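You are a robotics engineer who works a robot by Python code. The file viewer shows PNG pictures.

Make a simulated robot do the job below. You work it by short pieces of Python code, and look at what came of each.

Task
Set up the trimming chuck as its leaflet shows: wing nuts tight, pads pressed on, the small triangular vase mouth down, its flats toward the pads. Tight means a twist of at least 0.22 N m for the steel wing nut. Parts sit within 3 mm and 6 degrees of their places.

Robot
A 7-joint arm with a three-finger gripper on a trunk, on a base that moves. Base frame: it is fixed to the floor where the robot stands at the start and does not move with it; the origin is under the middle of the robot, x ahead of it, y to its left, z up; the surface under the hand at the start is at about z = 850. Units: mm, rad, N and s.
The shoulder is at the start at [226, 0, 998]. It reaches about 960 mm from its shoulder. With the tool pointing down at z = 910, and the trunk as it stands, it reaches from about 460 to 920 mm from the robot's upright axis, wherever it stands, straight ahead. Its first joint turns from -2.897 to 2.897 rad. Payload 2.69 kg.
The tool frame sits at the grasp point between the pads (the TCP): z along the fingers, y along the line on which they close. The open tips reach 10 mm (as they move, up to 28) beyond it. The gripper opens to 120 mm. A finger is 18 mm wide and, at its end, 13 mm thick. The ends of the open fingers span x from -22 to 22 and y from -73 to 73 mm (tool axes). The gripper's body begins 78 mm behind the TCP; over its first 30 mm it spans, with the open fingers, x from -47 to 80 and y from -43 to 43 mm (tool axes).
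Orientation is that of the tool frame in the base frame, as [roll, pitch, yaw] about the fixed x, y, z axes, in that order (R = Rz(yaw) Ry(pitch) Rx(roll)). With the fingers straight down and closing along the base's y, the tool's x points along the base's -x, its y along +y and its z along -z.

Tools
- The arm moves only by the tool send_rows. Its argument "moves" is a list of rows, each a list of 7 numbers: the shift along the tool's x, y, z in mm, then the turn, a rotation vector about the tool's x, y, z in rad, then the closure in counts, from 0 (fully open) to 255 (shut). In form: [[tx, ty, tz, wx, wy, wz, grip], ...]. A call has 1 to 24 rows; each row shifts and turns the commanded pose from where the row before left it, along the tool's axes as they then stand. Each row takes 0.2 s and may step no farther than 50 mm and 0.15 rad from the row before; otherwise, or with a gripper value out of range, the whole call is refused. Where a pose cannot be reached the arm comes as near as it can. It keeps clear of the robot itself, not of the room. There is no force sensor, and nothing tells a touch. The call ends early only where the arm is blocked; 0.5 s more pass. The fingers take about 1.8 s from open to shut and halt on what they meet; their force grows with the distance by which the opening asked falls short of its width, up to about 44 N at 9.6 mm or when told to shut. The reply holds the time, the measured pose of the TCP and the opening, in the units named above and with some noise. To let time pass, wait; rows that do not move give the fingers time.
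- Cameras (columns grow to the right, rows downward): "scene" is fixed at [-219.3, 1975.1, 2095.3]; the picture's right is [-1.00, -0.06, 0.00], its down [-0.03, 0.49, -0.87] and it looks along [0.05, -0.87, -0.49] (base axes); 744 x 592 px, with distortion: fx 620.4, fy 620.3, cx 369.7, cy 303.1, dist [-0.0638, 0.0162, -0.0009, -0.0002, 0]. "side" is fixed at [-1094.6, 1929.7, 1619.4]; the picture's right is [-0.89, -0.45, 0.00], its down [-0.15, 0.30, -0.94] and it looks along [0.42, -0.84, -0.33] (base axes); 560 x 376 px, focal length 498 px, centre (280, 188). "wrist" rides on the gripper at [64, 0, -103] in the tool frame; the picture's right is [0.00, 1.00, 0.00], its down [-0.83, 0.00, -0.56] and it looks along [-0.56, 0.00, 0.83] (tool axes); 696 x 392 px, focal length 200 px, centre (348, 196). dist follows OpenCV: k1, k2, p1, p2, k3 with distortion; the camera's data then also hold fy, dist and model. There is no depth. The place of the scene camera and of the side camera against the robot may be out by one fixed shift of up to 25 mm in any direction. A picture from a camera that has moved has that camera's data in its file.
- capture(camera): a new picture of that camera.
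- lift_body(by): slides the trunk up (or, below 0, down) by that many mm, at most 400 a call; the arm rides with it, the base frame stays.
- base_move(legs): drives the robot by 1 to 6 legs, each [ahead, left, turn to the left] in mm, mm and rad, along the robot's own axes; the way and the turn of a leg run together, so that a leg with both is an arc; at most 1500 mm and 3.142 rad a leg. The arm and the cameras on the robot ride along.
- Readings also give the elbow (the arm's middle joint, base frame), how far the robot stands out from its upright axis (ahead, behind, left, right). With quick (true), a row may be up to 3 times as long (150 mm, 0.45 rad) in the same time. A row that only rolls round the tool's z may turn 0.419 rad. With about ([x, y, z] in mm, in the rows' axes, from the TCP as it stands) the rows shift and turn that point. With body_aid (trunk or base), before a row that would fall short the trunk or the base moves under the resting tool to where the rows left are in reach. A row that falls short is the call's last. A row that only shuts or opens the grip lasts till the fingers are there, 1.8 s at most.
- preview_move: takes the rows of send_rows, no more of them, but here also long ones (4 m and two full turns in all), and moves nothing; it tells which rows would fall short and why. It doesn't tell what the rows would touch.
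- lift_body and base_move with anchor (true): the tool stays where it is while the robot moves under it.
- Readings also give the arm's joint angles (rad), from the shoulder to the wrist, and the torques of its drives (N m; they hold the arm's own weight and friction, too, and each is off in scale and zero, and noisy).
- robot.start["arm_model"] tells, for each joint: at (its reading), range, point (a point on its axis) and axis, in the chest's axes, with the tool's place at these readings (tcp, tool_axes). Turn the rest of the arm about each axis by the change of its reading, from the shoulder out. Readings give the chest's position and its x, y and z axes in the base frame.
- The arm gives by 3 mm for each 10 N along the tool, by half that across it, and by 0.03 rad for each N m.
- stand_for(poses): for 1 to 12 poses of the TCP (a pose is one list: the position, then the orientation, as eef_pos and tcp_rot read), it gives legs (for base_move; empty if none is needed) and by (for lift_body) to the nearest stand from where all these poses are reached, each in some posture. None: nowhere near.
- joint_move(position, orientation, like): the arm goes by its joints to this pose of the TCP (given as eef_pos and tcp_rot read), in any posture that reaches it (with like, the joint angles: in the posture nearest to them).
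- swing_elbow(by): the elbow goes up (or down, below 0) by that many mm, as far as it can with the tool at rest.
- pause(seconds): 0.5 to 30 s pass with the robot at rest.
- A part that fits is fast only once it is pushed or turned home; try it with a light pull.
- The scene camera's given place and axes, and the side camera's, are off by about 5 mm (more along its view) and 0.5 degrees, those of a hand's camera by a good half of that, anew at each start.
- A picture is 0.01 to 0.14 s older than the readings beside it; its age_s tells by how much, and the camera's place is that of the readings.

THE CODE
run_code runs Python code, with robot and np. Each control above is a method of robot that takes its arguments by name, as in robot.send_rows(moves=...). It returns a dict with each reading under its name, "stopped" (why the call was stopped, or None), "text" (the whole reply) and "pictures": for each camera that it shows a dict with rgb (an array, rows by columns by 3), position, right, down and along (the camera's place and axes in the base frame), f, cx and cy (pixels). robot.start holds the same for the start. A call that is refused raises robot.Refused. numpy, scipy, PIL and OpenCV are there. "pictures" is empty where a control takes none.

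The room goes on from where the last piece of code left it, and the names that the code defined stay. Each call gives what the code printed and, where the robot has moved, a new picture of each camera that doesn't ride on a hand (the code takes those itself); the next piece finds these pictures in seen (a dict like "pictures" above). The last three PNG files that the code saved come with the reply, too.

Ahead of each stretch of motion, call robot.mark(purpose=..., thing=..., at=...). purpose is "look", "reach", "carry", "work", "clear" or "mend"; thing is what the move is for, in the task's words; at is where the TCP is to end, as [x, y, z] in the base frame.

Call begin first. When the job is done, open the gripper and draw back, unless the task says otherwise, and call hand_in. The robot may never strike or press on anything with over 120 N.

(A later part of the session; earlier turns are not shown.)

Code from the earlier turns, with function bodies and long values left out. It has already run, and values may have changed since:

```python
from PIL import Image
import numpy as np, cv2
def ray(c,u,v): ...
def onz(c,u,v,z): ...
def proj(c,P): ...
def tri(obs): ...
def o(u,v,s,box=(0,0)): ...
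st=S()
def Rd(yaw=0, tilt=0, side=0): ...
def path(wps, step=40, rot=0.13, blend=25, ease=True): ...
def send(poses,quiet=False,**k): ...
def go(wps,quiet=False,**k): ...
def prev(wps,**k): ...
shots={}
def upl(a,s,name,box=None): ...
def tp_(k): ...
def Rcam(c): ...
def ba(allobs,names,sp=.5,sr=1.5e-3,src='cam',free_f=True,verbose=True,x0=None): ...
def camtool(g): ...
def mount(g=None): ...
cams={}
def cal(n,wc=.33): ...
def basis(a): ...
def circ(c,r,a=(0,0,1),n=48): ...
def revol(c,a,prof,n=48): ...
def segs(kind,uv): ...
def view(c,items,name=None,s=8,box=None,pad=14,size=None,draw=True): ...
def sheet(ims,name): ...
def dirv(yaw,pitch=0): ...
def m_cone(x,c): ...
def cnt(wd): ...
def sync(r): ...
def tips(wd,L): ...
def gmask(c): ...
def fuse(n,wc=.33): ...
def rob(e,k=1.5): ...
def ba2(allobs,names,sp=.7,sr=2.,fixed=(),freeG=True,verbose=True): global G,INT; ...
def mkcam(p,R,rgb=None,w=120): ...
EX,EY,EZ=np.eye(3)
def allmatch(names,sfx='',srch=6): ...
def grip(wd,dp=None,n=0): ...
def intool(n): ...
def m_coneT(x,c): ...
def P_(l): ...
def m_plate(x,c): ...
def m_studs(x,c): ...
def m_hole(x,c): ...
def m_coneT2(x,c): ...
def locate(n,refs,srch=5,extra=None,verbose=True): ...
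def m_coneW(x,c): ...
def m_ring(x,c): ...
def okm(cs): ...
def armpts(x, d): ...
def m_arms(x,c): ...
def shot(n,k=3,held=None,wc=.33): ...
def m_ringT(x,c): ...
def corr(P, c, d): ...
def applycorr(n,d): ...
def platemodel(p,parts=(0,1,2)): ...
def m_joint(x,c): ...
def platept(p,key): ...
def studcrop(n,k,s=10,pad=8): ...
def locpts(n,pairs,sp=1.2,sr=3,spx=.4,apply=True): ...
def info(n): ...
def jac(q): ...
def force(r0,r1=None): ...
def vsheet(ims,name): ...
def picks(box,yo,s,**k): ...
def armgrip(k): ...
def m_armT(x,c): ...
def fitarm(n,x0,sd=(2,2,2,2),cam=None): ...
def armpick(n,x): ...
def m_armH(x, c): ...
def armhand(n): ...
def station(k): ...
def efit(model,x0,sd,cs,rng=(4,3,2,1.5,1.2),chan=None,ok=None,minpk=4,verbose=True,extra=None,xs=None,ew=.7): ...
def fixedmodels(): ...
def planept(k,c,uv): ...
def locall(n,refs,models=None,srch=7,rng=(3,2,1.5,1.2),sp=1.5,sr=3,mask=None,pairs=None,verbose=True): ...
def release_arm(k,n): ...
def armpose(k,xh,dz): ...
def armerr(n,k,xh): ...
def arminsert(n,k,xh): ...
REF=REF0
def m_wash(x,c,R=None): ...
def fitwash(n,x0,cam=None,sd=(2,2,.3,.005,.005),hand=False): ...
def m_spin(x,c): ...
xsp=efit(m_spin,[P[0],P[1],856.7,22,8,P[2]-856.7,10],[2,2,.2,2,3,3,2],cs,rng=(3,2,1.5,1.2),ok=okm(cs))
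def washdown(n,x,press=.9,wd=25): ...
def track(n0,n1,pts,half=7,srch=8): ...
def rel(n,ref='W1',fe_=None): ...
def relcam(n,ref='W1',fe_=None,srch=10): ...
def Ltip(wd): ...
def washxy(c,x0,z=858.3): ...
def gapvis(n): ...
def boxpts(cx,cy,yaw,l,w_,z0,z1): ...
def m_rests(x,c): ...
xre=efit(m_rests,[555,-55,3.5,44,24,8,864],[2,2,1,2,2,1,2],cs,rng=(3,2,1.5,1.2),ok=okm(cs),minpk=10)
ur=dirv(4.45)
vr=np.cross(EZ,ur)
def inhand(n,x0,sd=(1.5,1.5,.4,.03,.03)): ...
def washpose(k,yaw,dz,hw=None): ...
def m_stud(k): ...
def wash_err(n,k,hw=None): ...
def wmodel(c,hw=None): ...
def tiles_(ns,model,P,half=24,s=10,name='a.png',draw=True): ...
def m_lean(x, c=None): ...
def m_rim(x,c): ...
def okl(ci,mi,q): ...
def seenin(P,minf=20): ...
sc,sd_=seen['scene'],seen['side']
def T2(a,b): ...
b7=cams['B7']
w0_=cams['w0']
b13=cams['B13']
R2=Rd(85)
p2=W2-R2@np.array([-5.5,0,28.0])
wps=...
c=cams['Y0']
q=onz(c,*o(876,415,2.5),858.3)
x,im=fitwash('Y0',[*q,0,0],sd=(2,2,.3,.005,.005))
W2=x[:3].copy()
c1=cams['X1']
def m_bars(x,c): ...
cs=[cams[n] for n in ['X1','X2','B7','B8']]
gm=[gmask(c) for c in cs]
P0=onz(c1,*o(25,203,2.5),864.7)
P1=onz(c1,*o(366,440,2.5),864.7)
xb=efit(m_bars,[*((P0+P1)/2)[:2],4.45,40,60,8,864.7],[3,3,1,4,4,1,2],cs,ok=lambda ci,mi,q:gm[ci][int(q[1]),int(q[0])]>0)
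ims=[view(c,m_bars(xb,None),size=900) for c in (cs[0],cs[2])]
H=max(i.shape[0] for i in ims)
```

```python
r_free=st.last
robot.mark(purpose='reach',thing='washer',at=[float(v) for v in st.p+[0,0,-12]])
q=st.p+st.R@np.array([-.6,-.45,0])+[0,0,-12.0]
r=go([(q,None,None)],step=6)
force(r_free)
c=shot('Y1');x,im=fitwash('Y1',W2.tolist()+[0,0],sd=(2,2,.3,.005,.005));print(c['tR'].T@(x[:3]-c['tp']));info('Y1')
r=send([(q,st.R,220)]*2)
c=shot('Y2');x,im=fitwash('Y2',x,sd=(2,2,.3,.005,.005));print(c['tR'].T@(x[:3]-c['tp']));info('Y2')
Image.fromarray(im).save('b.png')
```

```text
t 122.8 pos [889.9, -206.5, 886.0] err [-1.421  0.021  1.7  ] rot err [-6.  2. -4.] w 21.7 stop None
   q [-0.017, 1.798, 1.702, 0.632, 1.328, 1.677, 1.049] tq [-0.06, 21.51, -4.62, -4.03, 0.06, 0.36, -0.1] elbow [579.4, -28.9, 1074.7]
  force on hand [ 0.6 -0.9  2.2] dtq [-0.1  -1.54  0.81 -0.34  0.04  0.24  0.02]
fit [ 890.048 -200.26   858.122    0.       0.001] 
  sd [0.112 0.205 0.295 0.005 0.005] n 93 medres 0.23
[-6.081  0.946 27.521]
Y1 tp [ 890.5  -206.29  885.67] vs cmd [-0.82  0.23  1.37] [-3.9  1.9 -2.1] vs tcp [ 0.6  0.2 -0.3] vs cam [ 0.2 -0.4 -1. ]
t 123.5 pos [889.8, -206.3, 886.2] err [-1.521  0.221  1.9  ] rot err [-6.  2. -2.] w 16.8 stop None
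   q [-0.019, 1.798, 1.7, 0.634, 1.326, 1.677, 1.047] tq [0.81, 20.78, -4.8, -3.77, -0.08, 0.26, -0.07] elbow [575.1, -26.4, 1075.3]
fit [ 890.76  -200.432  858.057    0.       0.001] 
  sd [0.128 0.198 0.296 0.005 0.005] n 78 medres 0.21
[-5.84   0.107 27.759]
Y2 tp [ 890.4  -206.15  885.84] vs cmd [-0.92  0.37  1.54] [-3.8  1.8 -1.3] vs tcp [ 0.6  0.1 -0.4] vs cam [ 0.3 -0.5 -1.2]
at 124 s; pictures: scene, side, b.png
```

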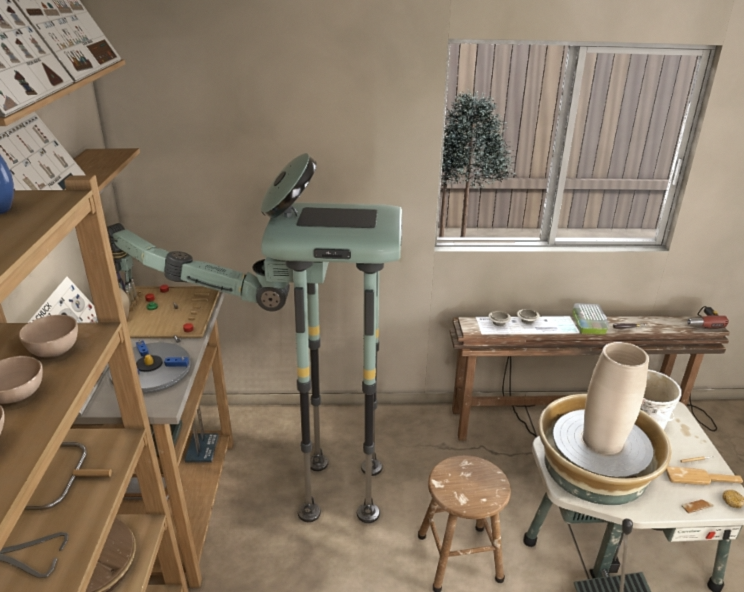

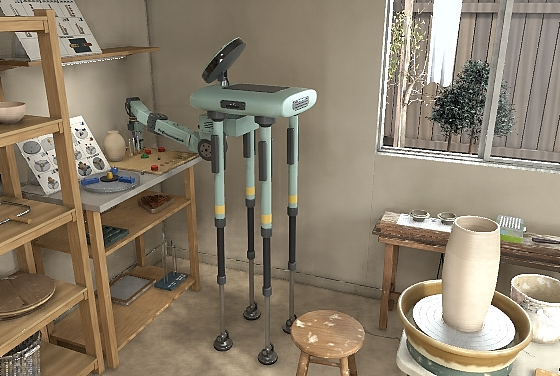

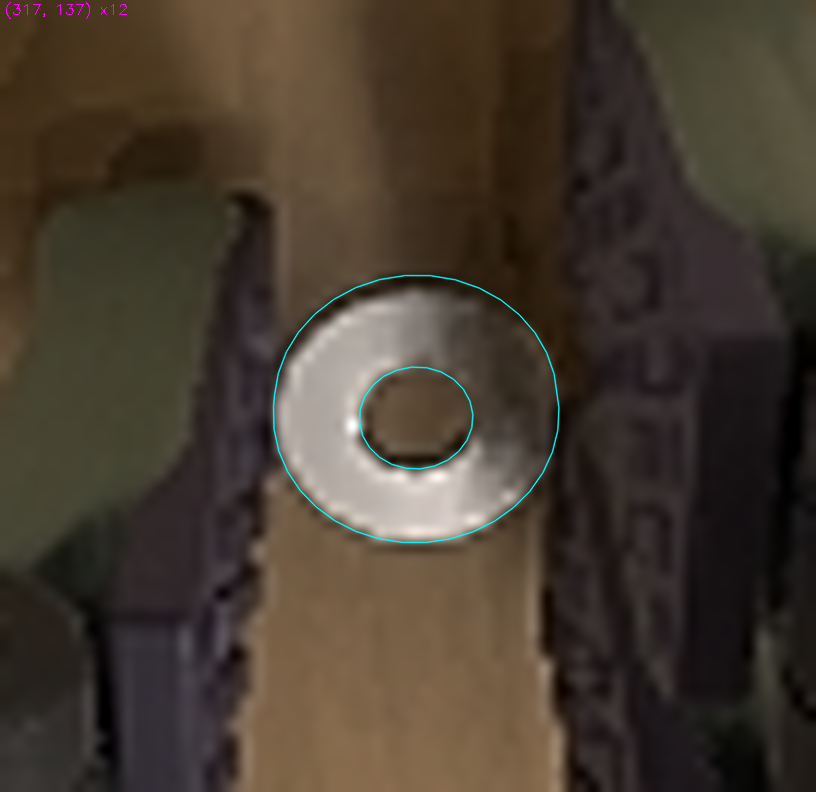

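```python
robot.mark(purpose='carry',thing='washer',at=[float(v) for v in st.p+[0,0,9]])
q=st.p.copy()
r=send([(q+[0,0,-1.2],st.R,220)]*2+[(q+[0,0,1.5],st.R,220),(q+[0,0,5],st.R,220),(q+[0,0,9],st.R,220)])
c=shot('Y3');info('Y3')
a=np.hstack([cams[n]['rgb'][130:210,310:390] for n in ('Y2','Y3')]);upl(a,11,'b.png')
print(track('Y2','Y3',[(351,171)],half=9,srch=7))
```

```text
t 124.8 pos [890.4, -205.6, 892.0] err [-0.921  0.921 -1.3  ] rot err [-6.  2. -2.] w 16.8 stop None
   q [-0.009, 1.805, 1.7, 0.609, 1.326, 1.688, 1.059] tq [0.6, 22.57, -5.24, -4.12, -0.13, 0.31, -0.13] elbow [577.4, -29.5, 1076.9]
Y3 tp [ 890.78 -205.91  892.68] vs cmd [-0.54  0.61 -0.62] [-4.1  1.2 -1. ] vs tcp [ 0.4 -0.3  0.7] vs cam [ 0.2 -0.3 -0.1]
[[351.    171.    352.35  167.25    0.943]]
at 125 s; pictures: scene, side, b.png
```

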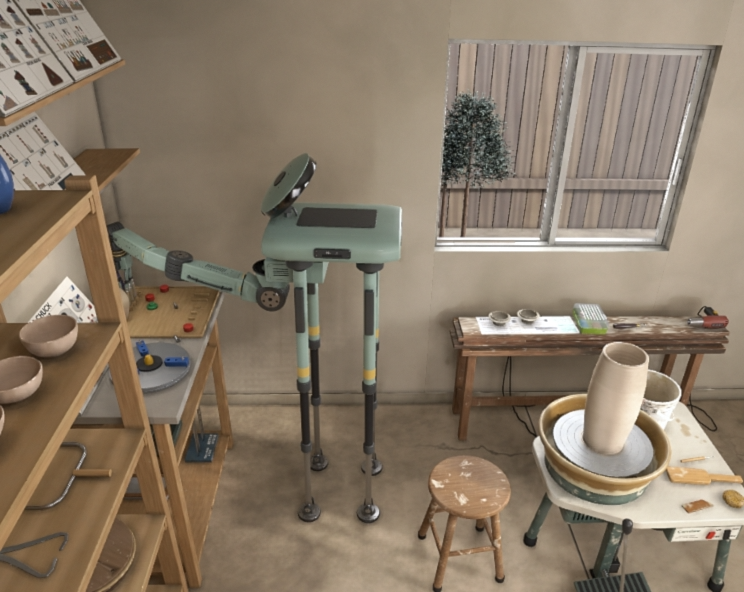

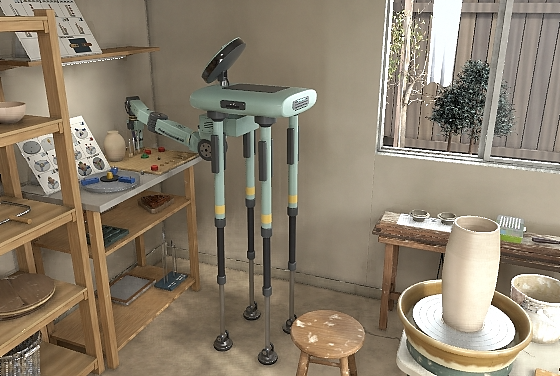

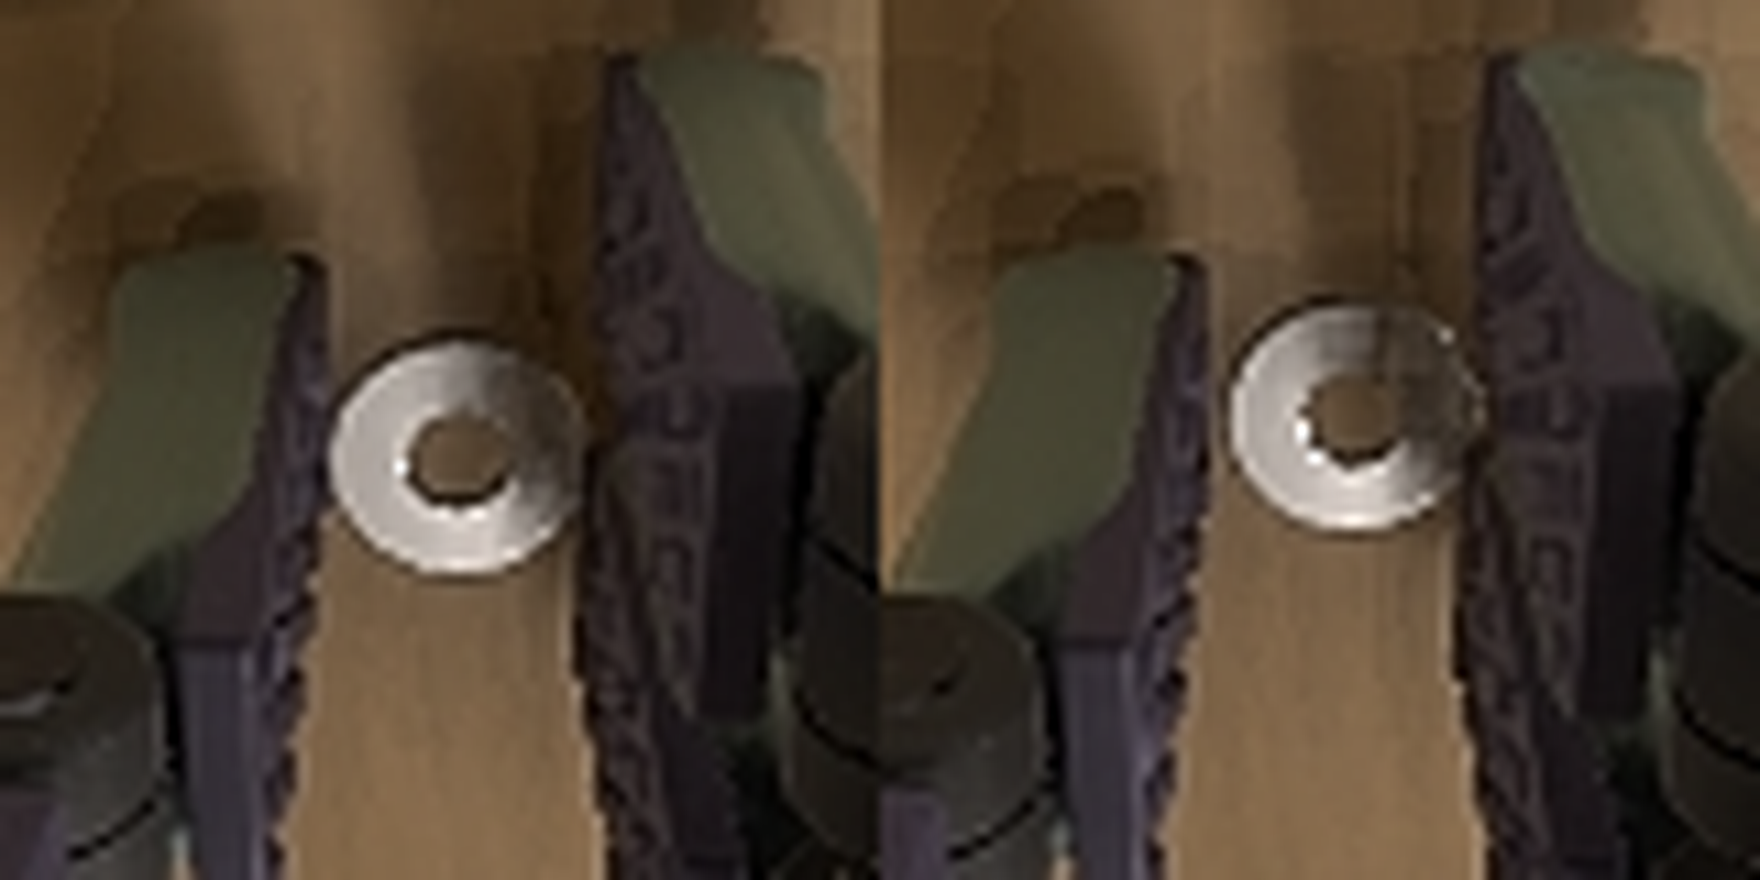

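```python
c=cams['Y3'];x,im=fitwash('Y3',x,sd=(2,2,.3,.005,.005));t=c['tR'].T@(x[:3]-c['tp']);print(t)
q=st.p+st.R@np.array([t[0]+5.8,t[1]*.7,0]);q[2]=883.2
robot.mark(purpose='mend',thing='washer',at=[float(v) for v in q])
r=send([(q+[0,0,6],st.R,cnt(21)),(q+[0,0,2.5],st.R,cnt(21)),(q,st.R,cnt(21)),(q,st.R,221),(q,st.R,221)])
force(r_free)
c=shot('Y4');x,im=fitwash('Y4',x,sd=(2,2,.3,.005,.005));print(c['tR'].T@(x[:3]-c['tp']));info('Y4')
Image.fromarray(im).save('b.png')
```

```text
fit [ 889.835 -199.755  857.998    0.       0.002] 
  sd [0.121 0.193 0.295 0.005 0.005] n 86 medres 0.23
[-6.189  1.453 34.66 ]
t 126.6 pos [889.3, -205.6, 887.0] err [-1.042  0.445  3.8  ] rot err [-5. -0. -4.] w 15.5 stop None
   q [-0.024, 1.798, 1.7, 0.639, 1.328, 1.676, 1.047] tq [0.35, 19.81, -4.12, -3.23, -0.07, 0.22, -0.11] elbow [580.1, -26.3, 1073.1]
  force on hand [0.5 0.  5.1] dtq [ 0.31 -3.24  1.31  0.46 -0.09  0.1   0.01]
fit [ 890.005 -200.651  857.923    0.       0.002] 
  sd [0.132 0.204 0.297 0.005 0.005] n 75 medres 0.27
[-4.698 -0.087 27.774]
Y4 tp [ 889.5  -205.21  885.72] vs cmd [-0.84  0.83  2.52] [-4.1  0.2 -2. ] vs tcp [ 0.2  0.4 -1.3] vs cam [ 0.6 -1.2 -1.2]
at 127 s; pictures: scene, side, b.png
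```

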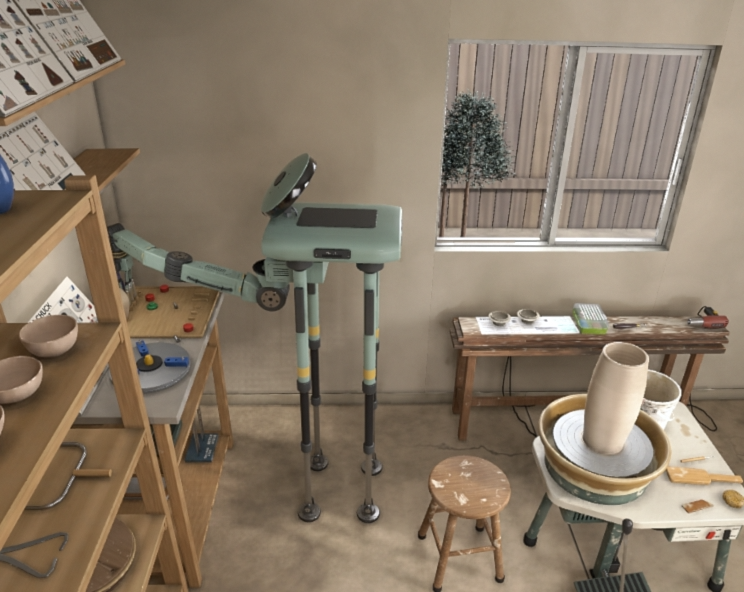

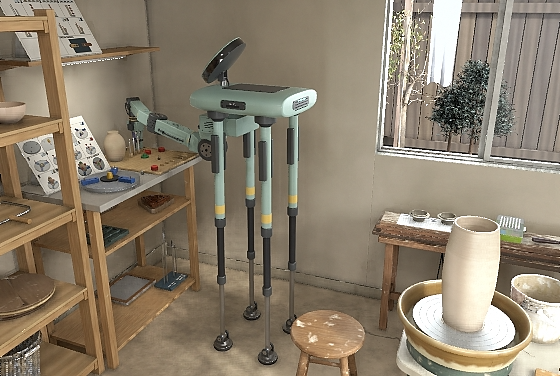

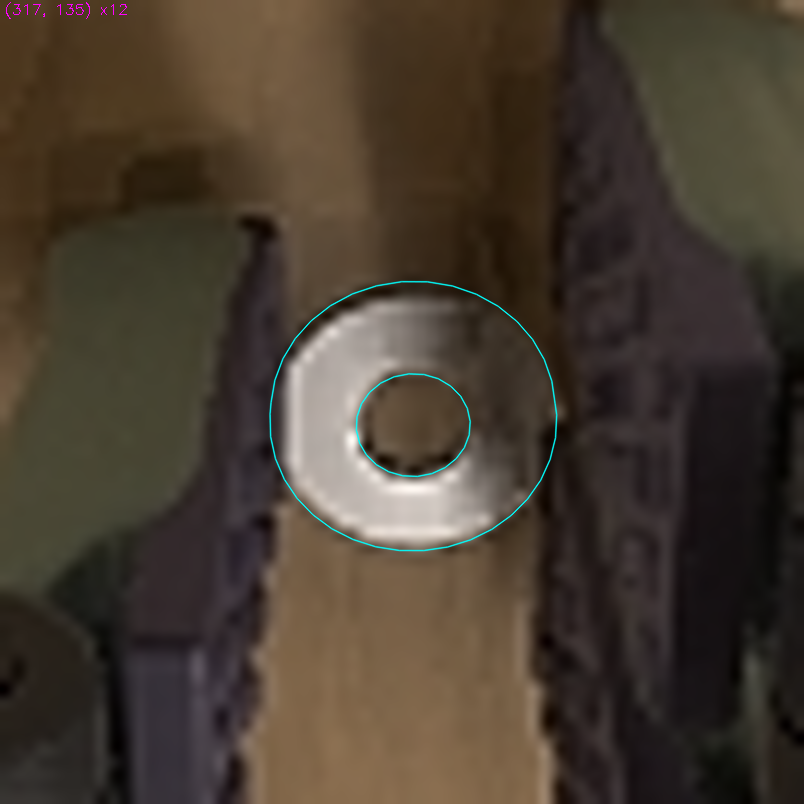

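```python
r=send([(st.p+[0,0,-1.0],st.R,221)])
for i in range(3):
    r=robot.pause(seconds=1.0);print(r['gripper_width'],r['eef_pos'],r['clock'] if 'clock' in r else '');st.last=r
force(r_free)
c=shot('Y5');x,im=fitwash('Y5',x,sd=(2,2,.3,.005,.005));print(c['tR'].T@(x[:3]-c['tp']));info('Y5')
a=np.hstack([cams[n]['rgb'][140:200,325:378] for n in ('X1','Y2','Y4','Y5')]);upl(a,9,'b.png')
```

```text
t 127.0 pos [889.2, -205.6, 887.0] err [-1.142  0.445  4.8  ] rot err [-5. -1. -4.] w 15.5 stop None
   q [-0.026, 1.798, 1.698, 0.644, 1.328, 1.674, 1.045] tq [0.55, 17.72, -3.42, -2.78, -0.2, 0.57, -0.16] elbow [580.8, -25.3, 1073.8]
15.5 [889.1, -205.6, 887.0] 128.0
15.5 [889.1, -205.6, 887.0] 129.0
15.5 [889.1, -205.6, 887.0] 130.0
  force on hand [1.5 0.1 7.6] dtq [ 0.58 -5.17  1.69  0.71 -0.27  0.28 -0.02]
fit [ 890.077 -201.18   857.849    0.001    0.003] 
  sd [0.14  0.207 0.297 0.005 0.005] n 70 medres 0.28
[-4.331 -0.051 27.407]
Y5 tp [ 889.61 -205.38  885.27] vs cmd [-0.73  0.66  3.07] [-3.8 -1.  -2. ] vs tcp [ 0.5  0.2 -1.7] vs cam [ 0.2 -0.9 -1.3]
at 130 s; pictures: scene, side, b.png
```

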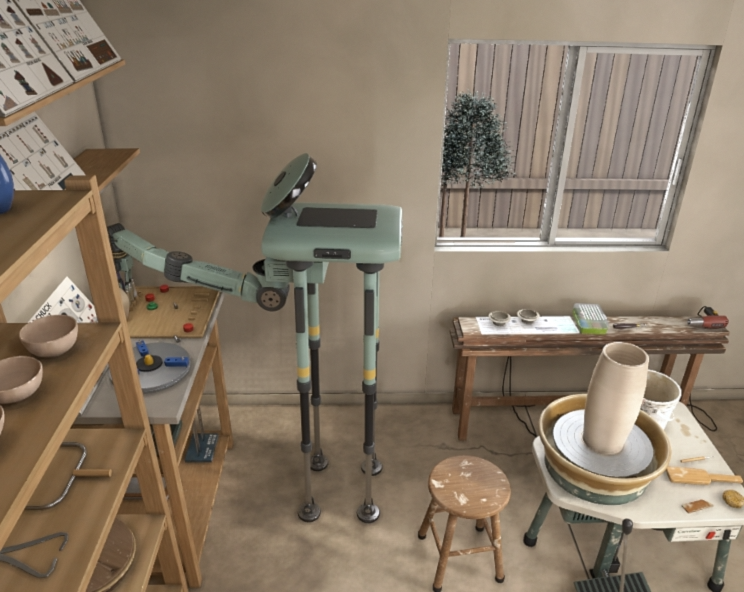

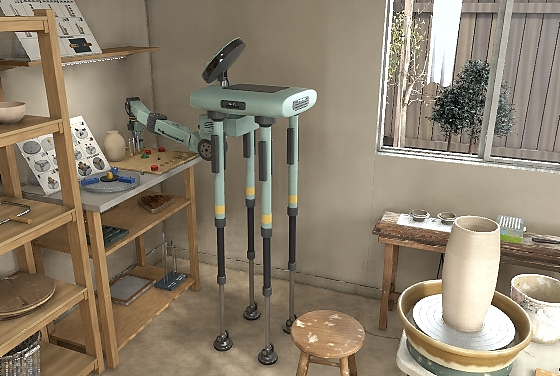

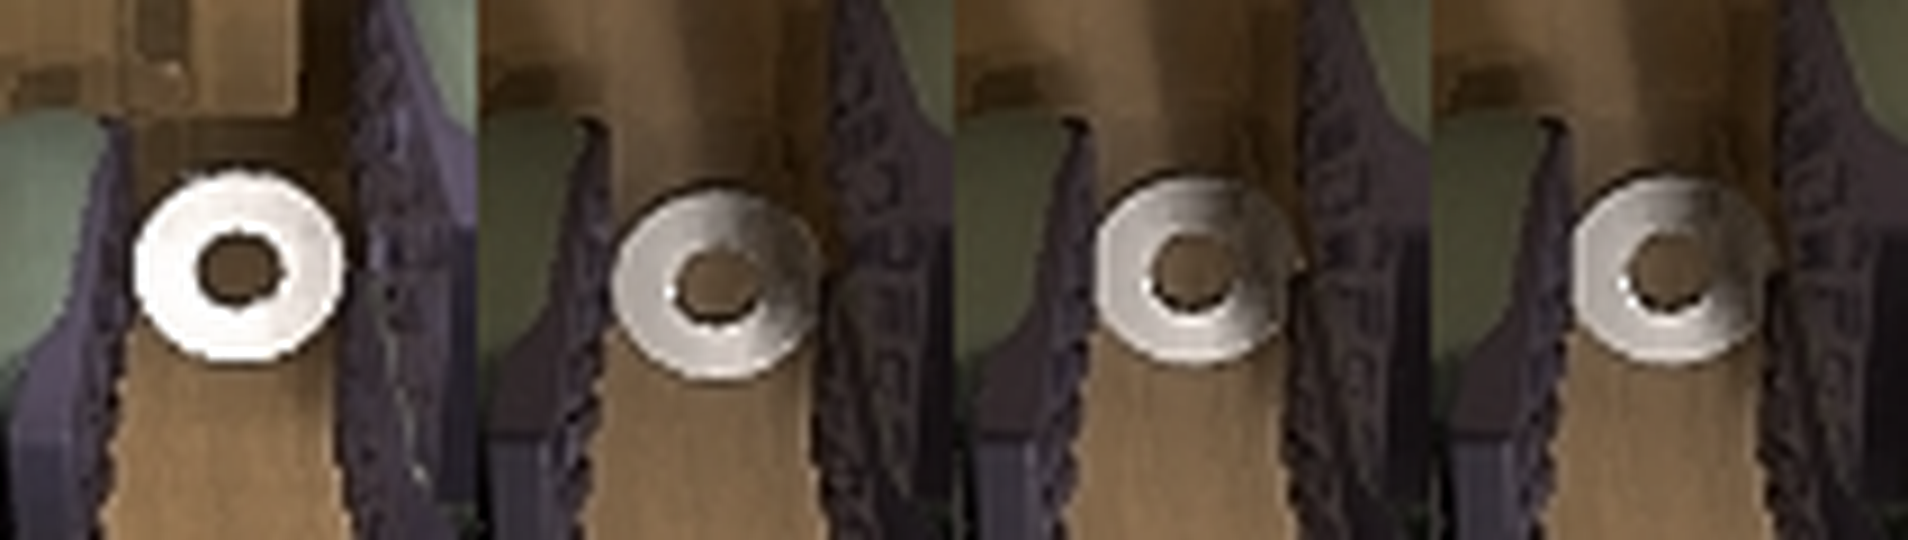

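```python
def fgap(n,ref='X0'):
    t=track(ref,n,[(310,196),(331,200),(401,171),(378,185)],half=9,srch=6)
    d=t[:,2:4]-t[:,:2];return d,t[:,4]
for n in ['W5','W6','W12','W13','W15','W18','W20','X0','X1','X2','X3','X4','Y2','Y3','Y4','Y5','Y1','W19']:
    d,s=fgap(n);print(n,shots[n]['w'],'du',d[:,0].round(2),'dv',d[:,1].round(2),s.round(2))
```

```text
W5 15.4 du [ 0.75  0.95 -1.65 -1.15] dv [ 0.25 -0.05  0.15 -0.15] [0.96 0.97 0.94 0.94]
W6 15.4 du [ 0.75  0.95 -1.05 -0.95] dv [ 0.25 -0.15  0.05 -0.25] [0.97 0.97 0.96 0.95]
W12 15.5 du [ 0.85  0.95 -1.05 -0.85] dv [ 0.15  0.25  0.05 -0.35] [0.96 0.97 0.95 0.96]
W13 15.5 du [ 0.65  0.85 -1.05 -0.85] dv [ 0.25  0.05  0.05 -0.35] [0.96 0.98 0.96 0.94]
W15 16.7 du [-0.35 -0.15  0.15  0.15] dv [ 0.25  0.15  0.05 -0.05] [0.92 0.99 0.98 0.97]
W18 16.4 du [ 0.05 -0.05  0.05  0.05] dv [ 0.05  0.15  0.05 -0.05] [0.99 1.   0.99 0.99]
W20 16.8 du [-0.25 -0.05  0.25  0.15] dv [ 0.15  0.25  0.05 -0.05] [0.97 0.99 0.99 0.98]
X0 16.3 du [0.05 0.05 0.05 0.05] dv [ 0.05 -0.05  0.05  0.05] [1. 1. 1. 1.]
X1 17.1 du [-0.85 -0.35 -0.25 -0.05] dv [0.25 0.35 0.05 1.55] [0.7  0.91 0.88 0.86]
X2 17.1 du [-0.75 -0.35 -0.25 -0.05] dv [0.25 0.45 0.15 1.65] [0.71 0.9  0.87 0.85]
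X3 16.9 du [-0.15  1.05  0.15 -0.05] dv [ 0.05 -6.35  0.05  0.55] [0.77 0.83 0.79 0.83]
X4 16.3 du [ 0.05  0.25 -0.15 -0.25] dv [-0.05 -0.35  0.15  0.65] [0.76 0.86 0.89 0.77]
Y2 16.8 du [-0.55 -0.15  0.35  0.15] dv [ 0.25 -0.45  0.15  0.45] [0.83 0.94 0.82 0.83]
Y3 16.8 du [-0.45 -0.05  0.35  0.15] dv [ 0.15 -0.25  0.15  0.35] [0.88 0.95 0.77 0.83]
Y4 15.5 du [ 0.75  0.65 -0.75 -0.85] dv [ 0.15 -0.35  0.15  0.45] [0.92 0.96 0.8  0.8 ]
Y5 15.5 du [ 0.75  0.75 -0.75 -0.85] dv [ 0.15 -0.35  0.15  0.55] [0.89 0.96 0.8  0.79]
Y1 21.7 du [-4.65 -4.35  5.15  4.75] dv [-0.45 -0.65 -0.15  1.25] [0.89 0.94 0.77 0.75]
W19 20.5 du [-3.55 -3.55  3.75  3.85] dv [-0.45 -0.35 -0.15 -0.05] [0.87 0.96 0.96 0.94]
at 130 s; pictures: none, as the robot has not moved
```

```python
c=cams['Y5'];t=c['tR'].T@(x[:3]-c['tp']);print(t)
print('nutC',tri([(b7,*o(62,438,2.5)),(cams['Y0'],*o(797,572,2.5))]),'socket',onz(cams['Y0'],*o(1092,465,2.5),872))
q=st.p+st.R@np.array([t[0],t[1],0]);q[2]=883.6
qe=q+[-14,62,0]
robot.mark(purpose='mend',thing='washer',at=[float(v) for v in qe])
R=st.R
ps=[(np.r_[st.p[:2],888.5],R,cnt(21)),(np.r_[q[:2],890],R,cnt(21)),(np.r_[q[:2],890],R,220),(np.r_[q[:2],887.5],R,220),(q,R,220)]
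ps+=[(q+(qe-q)*a,R,220) for a in (.08,.23,.39,.55,.71,.87,1)]
r=send(ps)
force(r_free)
c=shot('Y6');info('Y6')
a=np.hstack([cams[n]['rgb'][125:200,320:383] for n in ('X1','Y2','Y6')]);upl(a,10,'b.png')
```

```text
[-4.331 -0.051 27.407]
nutC (array([ 920.81 , -152.245,  872.247]), [array([-0.4,  0.8]), array([ 0.1, -0.8])]) socket [ 825.861 -186.532  872.   ]
t 133.3 pos [876.1, -140.9, 886.2] err [-0.67  -1.166  2.6  ] rot err [-2. -1.  0.] w 17.5 stop None
   q [-0.257, 1.824, 1.669, 0.925, 1.309, 1.642, 0.995] tq [-1.11, 18.7, -5.57, -4.01, 0.26, 0.67, -0.06] elbow [574.5, 55.3, 1084.5]
  force on hand [ 1.1 -1.7  3.1] dtq [-1.15 -4.35 -0.14 -0.32  0.24  0.55  0.06]
Y6 tp [ 876.25 -140.31  884.72] vs cmd [-0.52 -0.58  1.12] [-2.5 -1.2 -0.3] vs tcp [ 0.2  0.6 -1.5] vs cam [ 0.4 -0.   0.4]
at 133 s; pictures: scene, side, b.png
```

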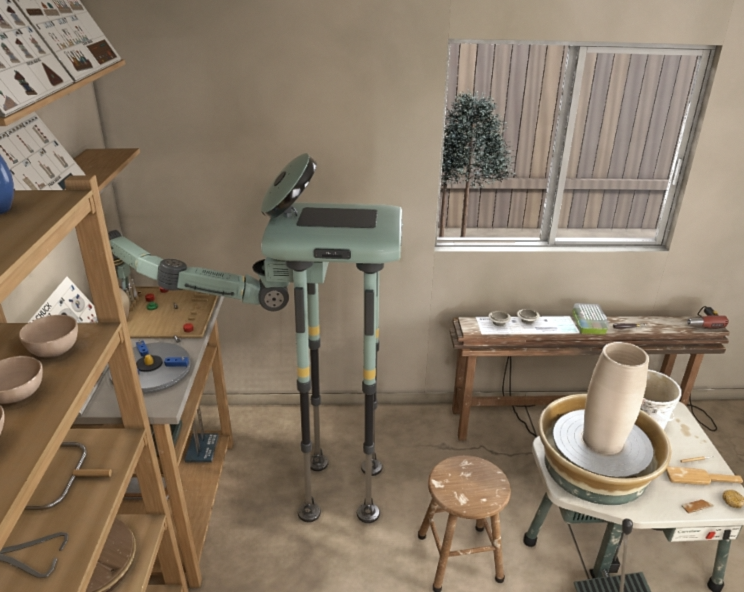

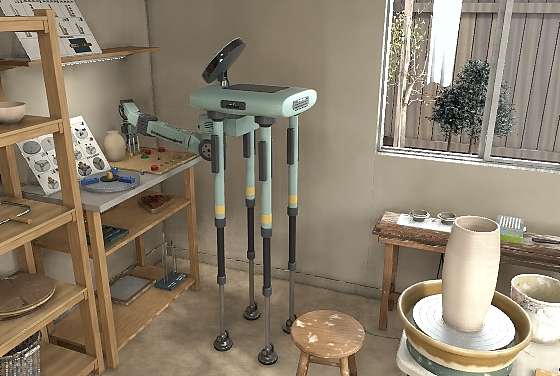

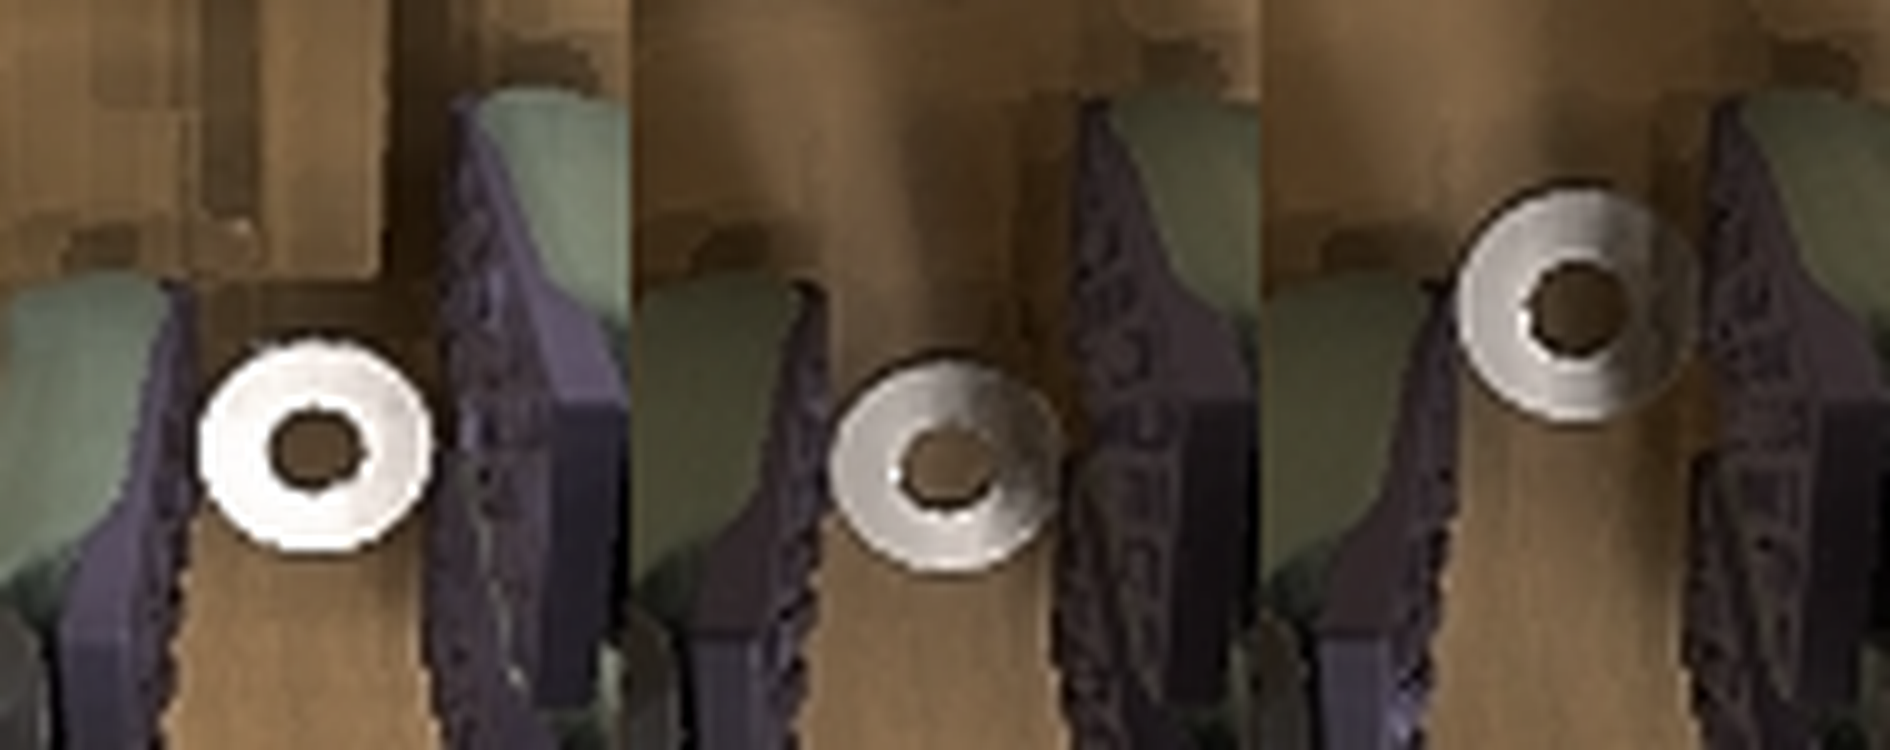

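```python
ct=intool('Y6');q=ray(ct,320+(1577-1260)/10-.5,125+308/10-.5);P=ct['position']+q*(27.3-ct['position'][2])/q[2]
h6,im=inhand('Y6',[*P,0,0]);HW=h6[:3].copy()
BAR=[np.r_[xb[:2],865.0]+k*xb[3]*vr for k in(-.5,.5)]
Rb=Rd(4.45);pb=BAR[0]+12*ur-Rb@np.array([HW[0],0,28.7]);print(pb)
robot.mark(purpose='carry',thing='washer',at=[float(v) for v in pb+[0,0,-5]])
r=send([(st.p+[0,0,3],st.R,220),(st.p+[0,-2,11],st.R,220)])
if r['gripper_width']>17.0:
    wps=[([868,-200,918],Rd(72),None),([640,-203,918],Rb,None),(pb+[6,.5,8],None,None),(pb+[0,0,1],None,None)]
    ps=path(wps,step=48,rot=.145,blend=30);ps+=[(pb+[0,0,-2],Rb,220),(pb+[0,0,-5],Rb,220)];print(len(ps))
    r=send(ps)
c=shot('Y7');upl(c['rgb'],2.5,'a.png');upl(c['rgb'],12,'b.png',(300,105,410,205))
```

```text
fit [ 6.712  0.189 27.504 -0.021 -0.008] 
  sd [0.206 0.099 0.382 0.026 0.028] n 106 medres 0.24
[ 587.11  -200.935  893.7  ]
t 134.1 pos [875.7, -140.7, 894.7] err [-1.07   1.034  0.1  ] rot err [-3. -2. -4.] w 17.5 stop None
   q [-0.25, 1.834, 1.663, 0.908, 1.306, 1.658, 1.004] tq [0.54, 21.35, -7.06, -3.82, -0.17, 0.29, -0.1] elbow [573.1, 51.7, 1089.6]
14
t 137.1 pos [588.8, -200.1, 894.1] err [1.69  0.835 5.4  ] rot err [-6. -3.  1.] w 18.2 stop None
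   q [-0.579, 1.864, 1.382, 2.054, 1.225, 1.588, 1.555] tq [2.26, 8.96, -4.28, -2.32, -0.93, -0.18, -0.21] elbow [534.1, 158.7, 1105.1]
at 137 s; pictures: scene, side, a.png, b.png
```

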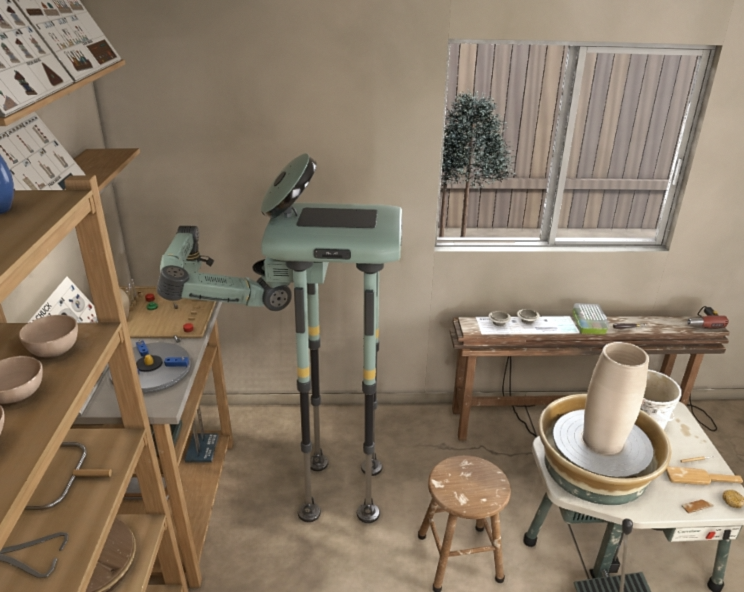

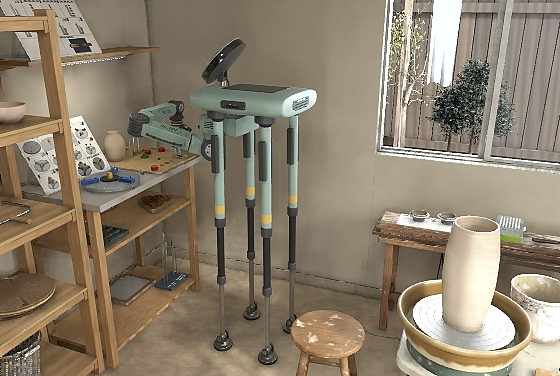

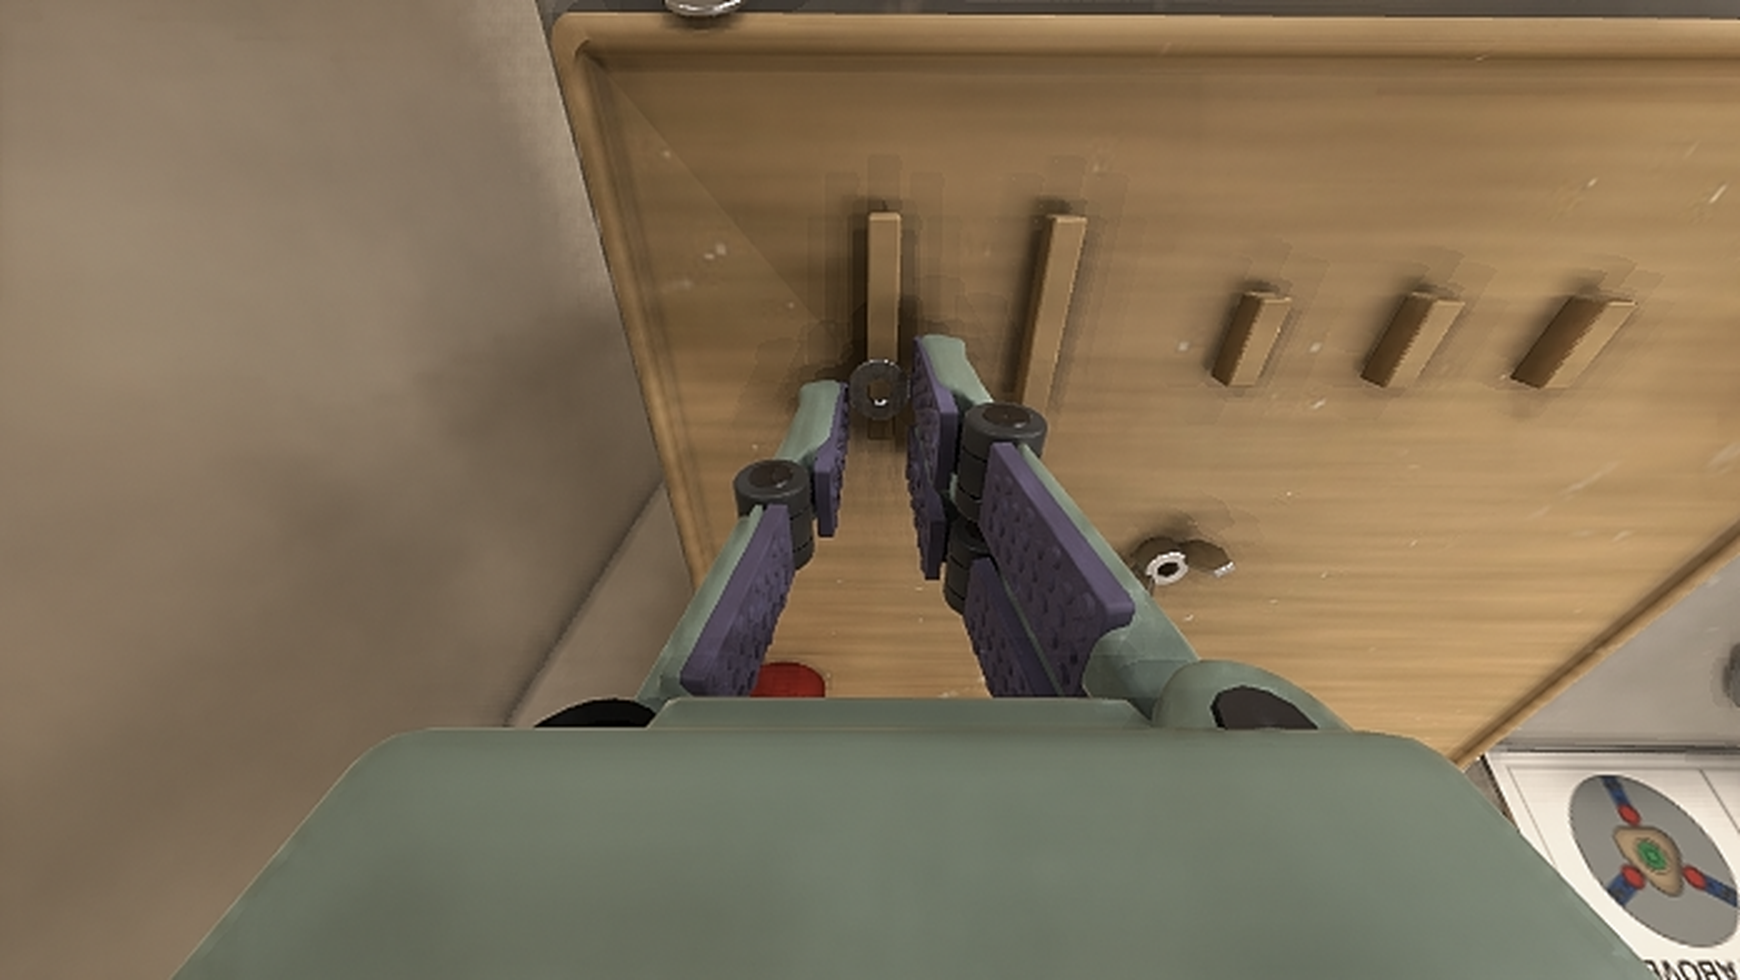

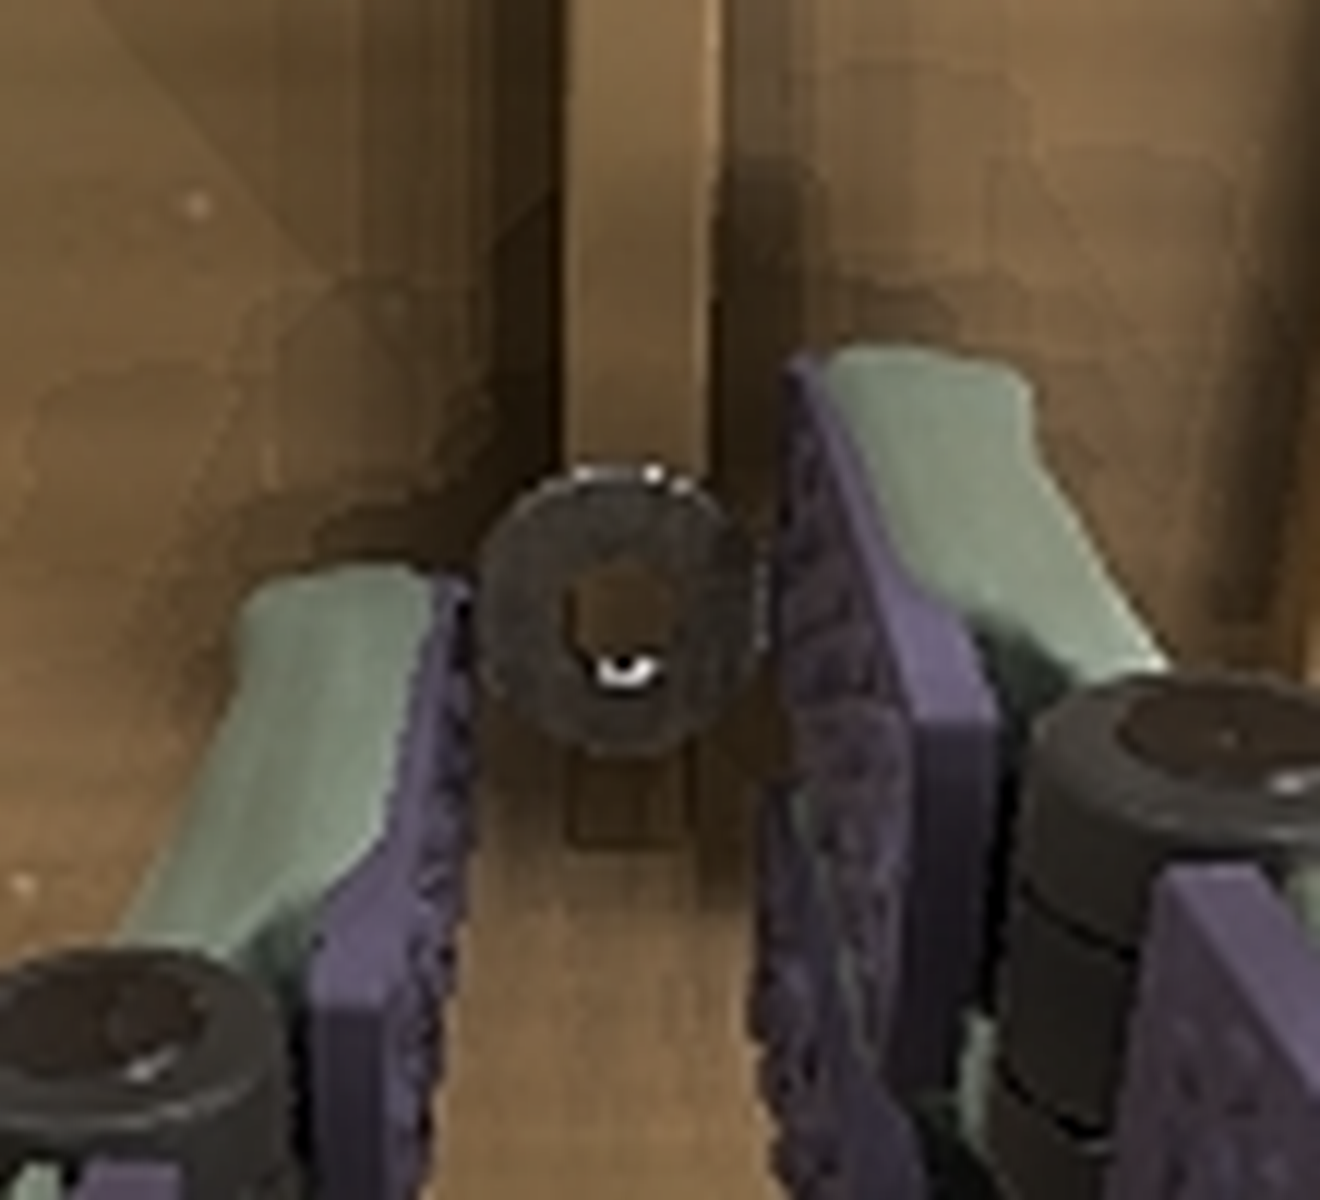

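```python
robot.mark(purpose='reach',thing='washer',at=[float(v) for v in pb+[0,0,-5]])
q=pb+np.array([-.5,0,0]);g1=cnt(23)
r=send([(q+[0,0,-1],Rb,220),(q+[0,0,-1],Rb,g1),(q+[0,0,-3],Rb,g1),(q+[0,0,-4.7],Rb,g1)])
c=shot('Y8');locall('Y8',[],models=m_bars(xb,None)+m_rests(xre,None))
x,im=fitwash('Y8',[*(BAR[0]+13*ur)[:2],866.6,0,0],sd=(2,2,.3,.005,.005));print(c['tR'].T@(x[:3]-c['tp']))
Image.fromarray(im).save('b.png')
```

```text
t 138.4 pos [587.4, -200.2, 889.6] err [0.79  0.735 0.6  ] rot err [-1.  1. -3.] w 22.3 stop None
   q [-0.578, 1.861, 1.391, 2.061, 1.23, 1.587, 1.553] tq [0.31, 11.49, -8.51, -5.0, 0.01, 0.25, -0.11] elbow [530.5, 157.3, 1107.1]
matches 0 pts-only d [0. 0. 0. 0. 0. 0.] joint d [-0.13 -0.95 -0.31  2.74  0.35  0.17] med None
Y8 tp [ 586.62 -200.66  889.09] vs cmd [0.01 0.27 0.09] [ 1.6  1.  -0.9] vs tcp [-0.8 -0.5 -0.5] vs cam [ 0.4 -2.7 -0.5]
fit [ 581.319 -201.879  866.503    0.      -0.   ] 
  sd [0.151 0.09  0.286 0.005 0.005] n 109 medres 0.19
[ 5.364 -0.842 22.593]
at 138 s; pictures: scene, side, b.png
```

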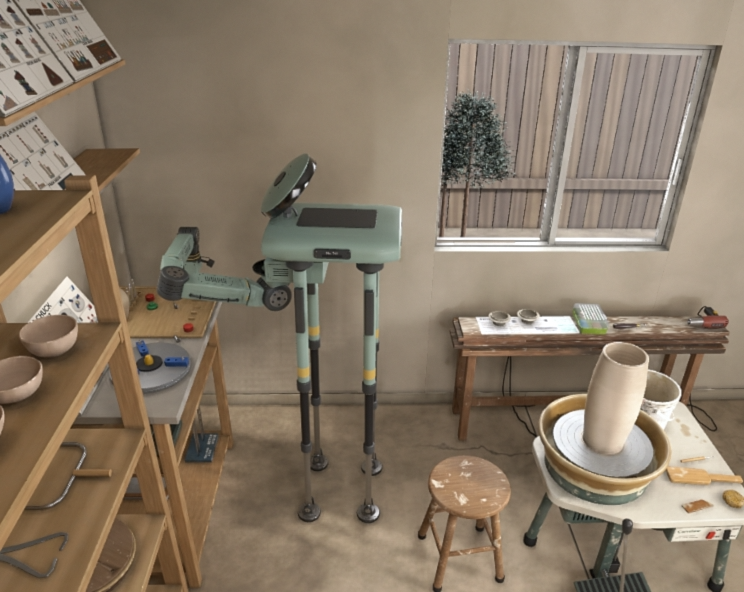

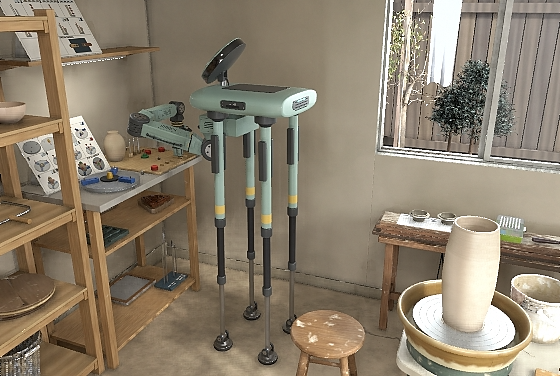

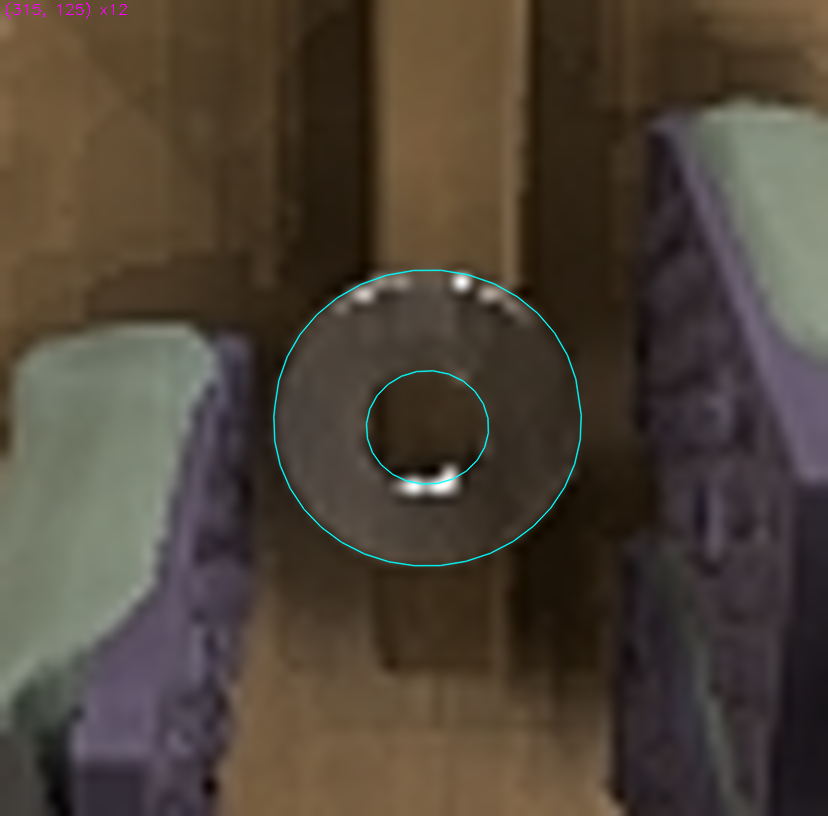

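```python
q=st.p+st.R@np.array([-.9,-.5,0])
r=send([(q,Rb,g1),(q,Rb,222)])
c=shot('Y9');h,im=inhand('Y9',[6.3,0,22.6,0,0],sd=(1.5,1.5,.3,.01,.01));HW=h[:3].copy()
pC,RC_=washpose('C',110,6)
robot.mark(purpose='carry',thing='washer',at=[float(v) for v in washpose('C',110,-6)[0]])
wps=[(st.p+[0,5,40],None,None),([615,150,975],Rd(60),None),(pC+[-5,-30,35],RC_,None),(pC,RC_,None)]
prev(wps)
if r['gripper_width']>16.5:
    r=go(wps,step=45,blend=40)
    c=shot('Y10',held=revol(HW,EZ,[(-1,10),(3,10)],16));locall('Y10',REF)
    e=wash_err('Y10','C')
    upl(c['rgb'],2.5,'a.png')
    a=view(c,m_stud('C')+wmodel(c),s=16,pad=14);b=view(c,m_stud('C')+wmodel(c),s=16,pad=14,draw=False)
    Image.fromarray(np.hstack([a,b])).save('b.png')
```

```text
t 139.1 pos [587.2, -199.8, 889.0] err [-0.346  1.563  0.   ] rot err [-1.  1. -3.] w 18.0 stop None
   q [-0.578, 1.861, 1.393, 2.059, 1.234, 1.585, 1.555] tq [0.5, 11.83, -8.54, -4.97, -0.1, 0.3, -0.11] elbow [532.5, 155.5, 1106.7]
fit [ 5.968  0.135 22.536  0.001 -0.001] 
  sd [0.158 0.097 0.289 0.01  0.01 ] n 95 medres 0.19
every row is in reach
t 143.2 pos [646.5, 415.4, 929.3] err [-1.264  0.963 -0.642] rot err [-1.  5.  1.] w 18.0 stop None
   q [-1.452, 1.812, 1.433, 1.304, 1.37, 1.77, 1.333] tq [-0.05, 19.02, -9.34, -3.44, 0.04, 0.21, -0.2] elbow [304.7, 342.8, 1088.9]
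matches 49 pts-only d [ 0.39  0.01 -1.27 -3.7   3.82  2.29] joint d [ 0.15 -0.58 -1.06 -2.91  3.14  4.14] med 0.34
Y10 tp [647.11 414.79 928.26] vs cmd [-0.65  0.35 -1.69] [-3.9  6.   4.5] vs tcp [ 0.6 -0.6 -1. ] vs cam [ 0.5 -1.5 -0.5]
washer bottom rel stud top [-0.76  0.27  4.33] tool [-0.51  0.65 -4.32]
at 143 s; pictures: scene, side, a.png, b.png
```

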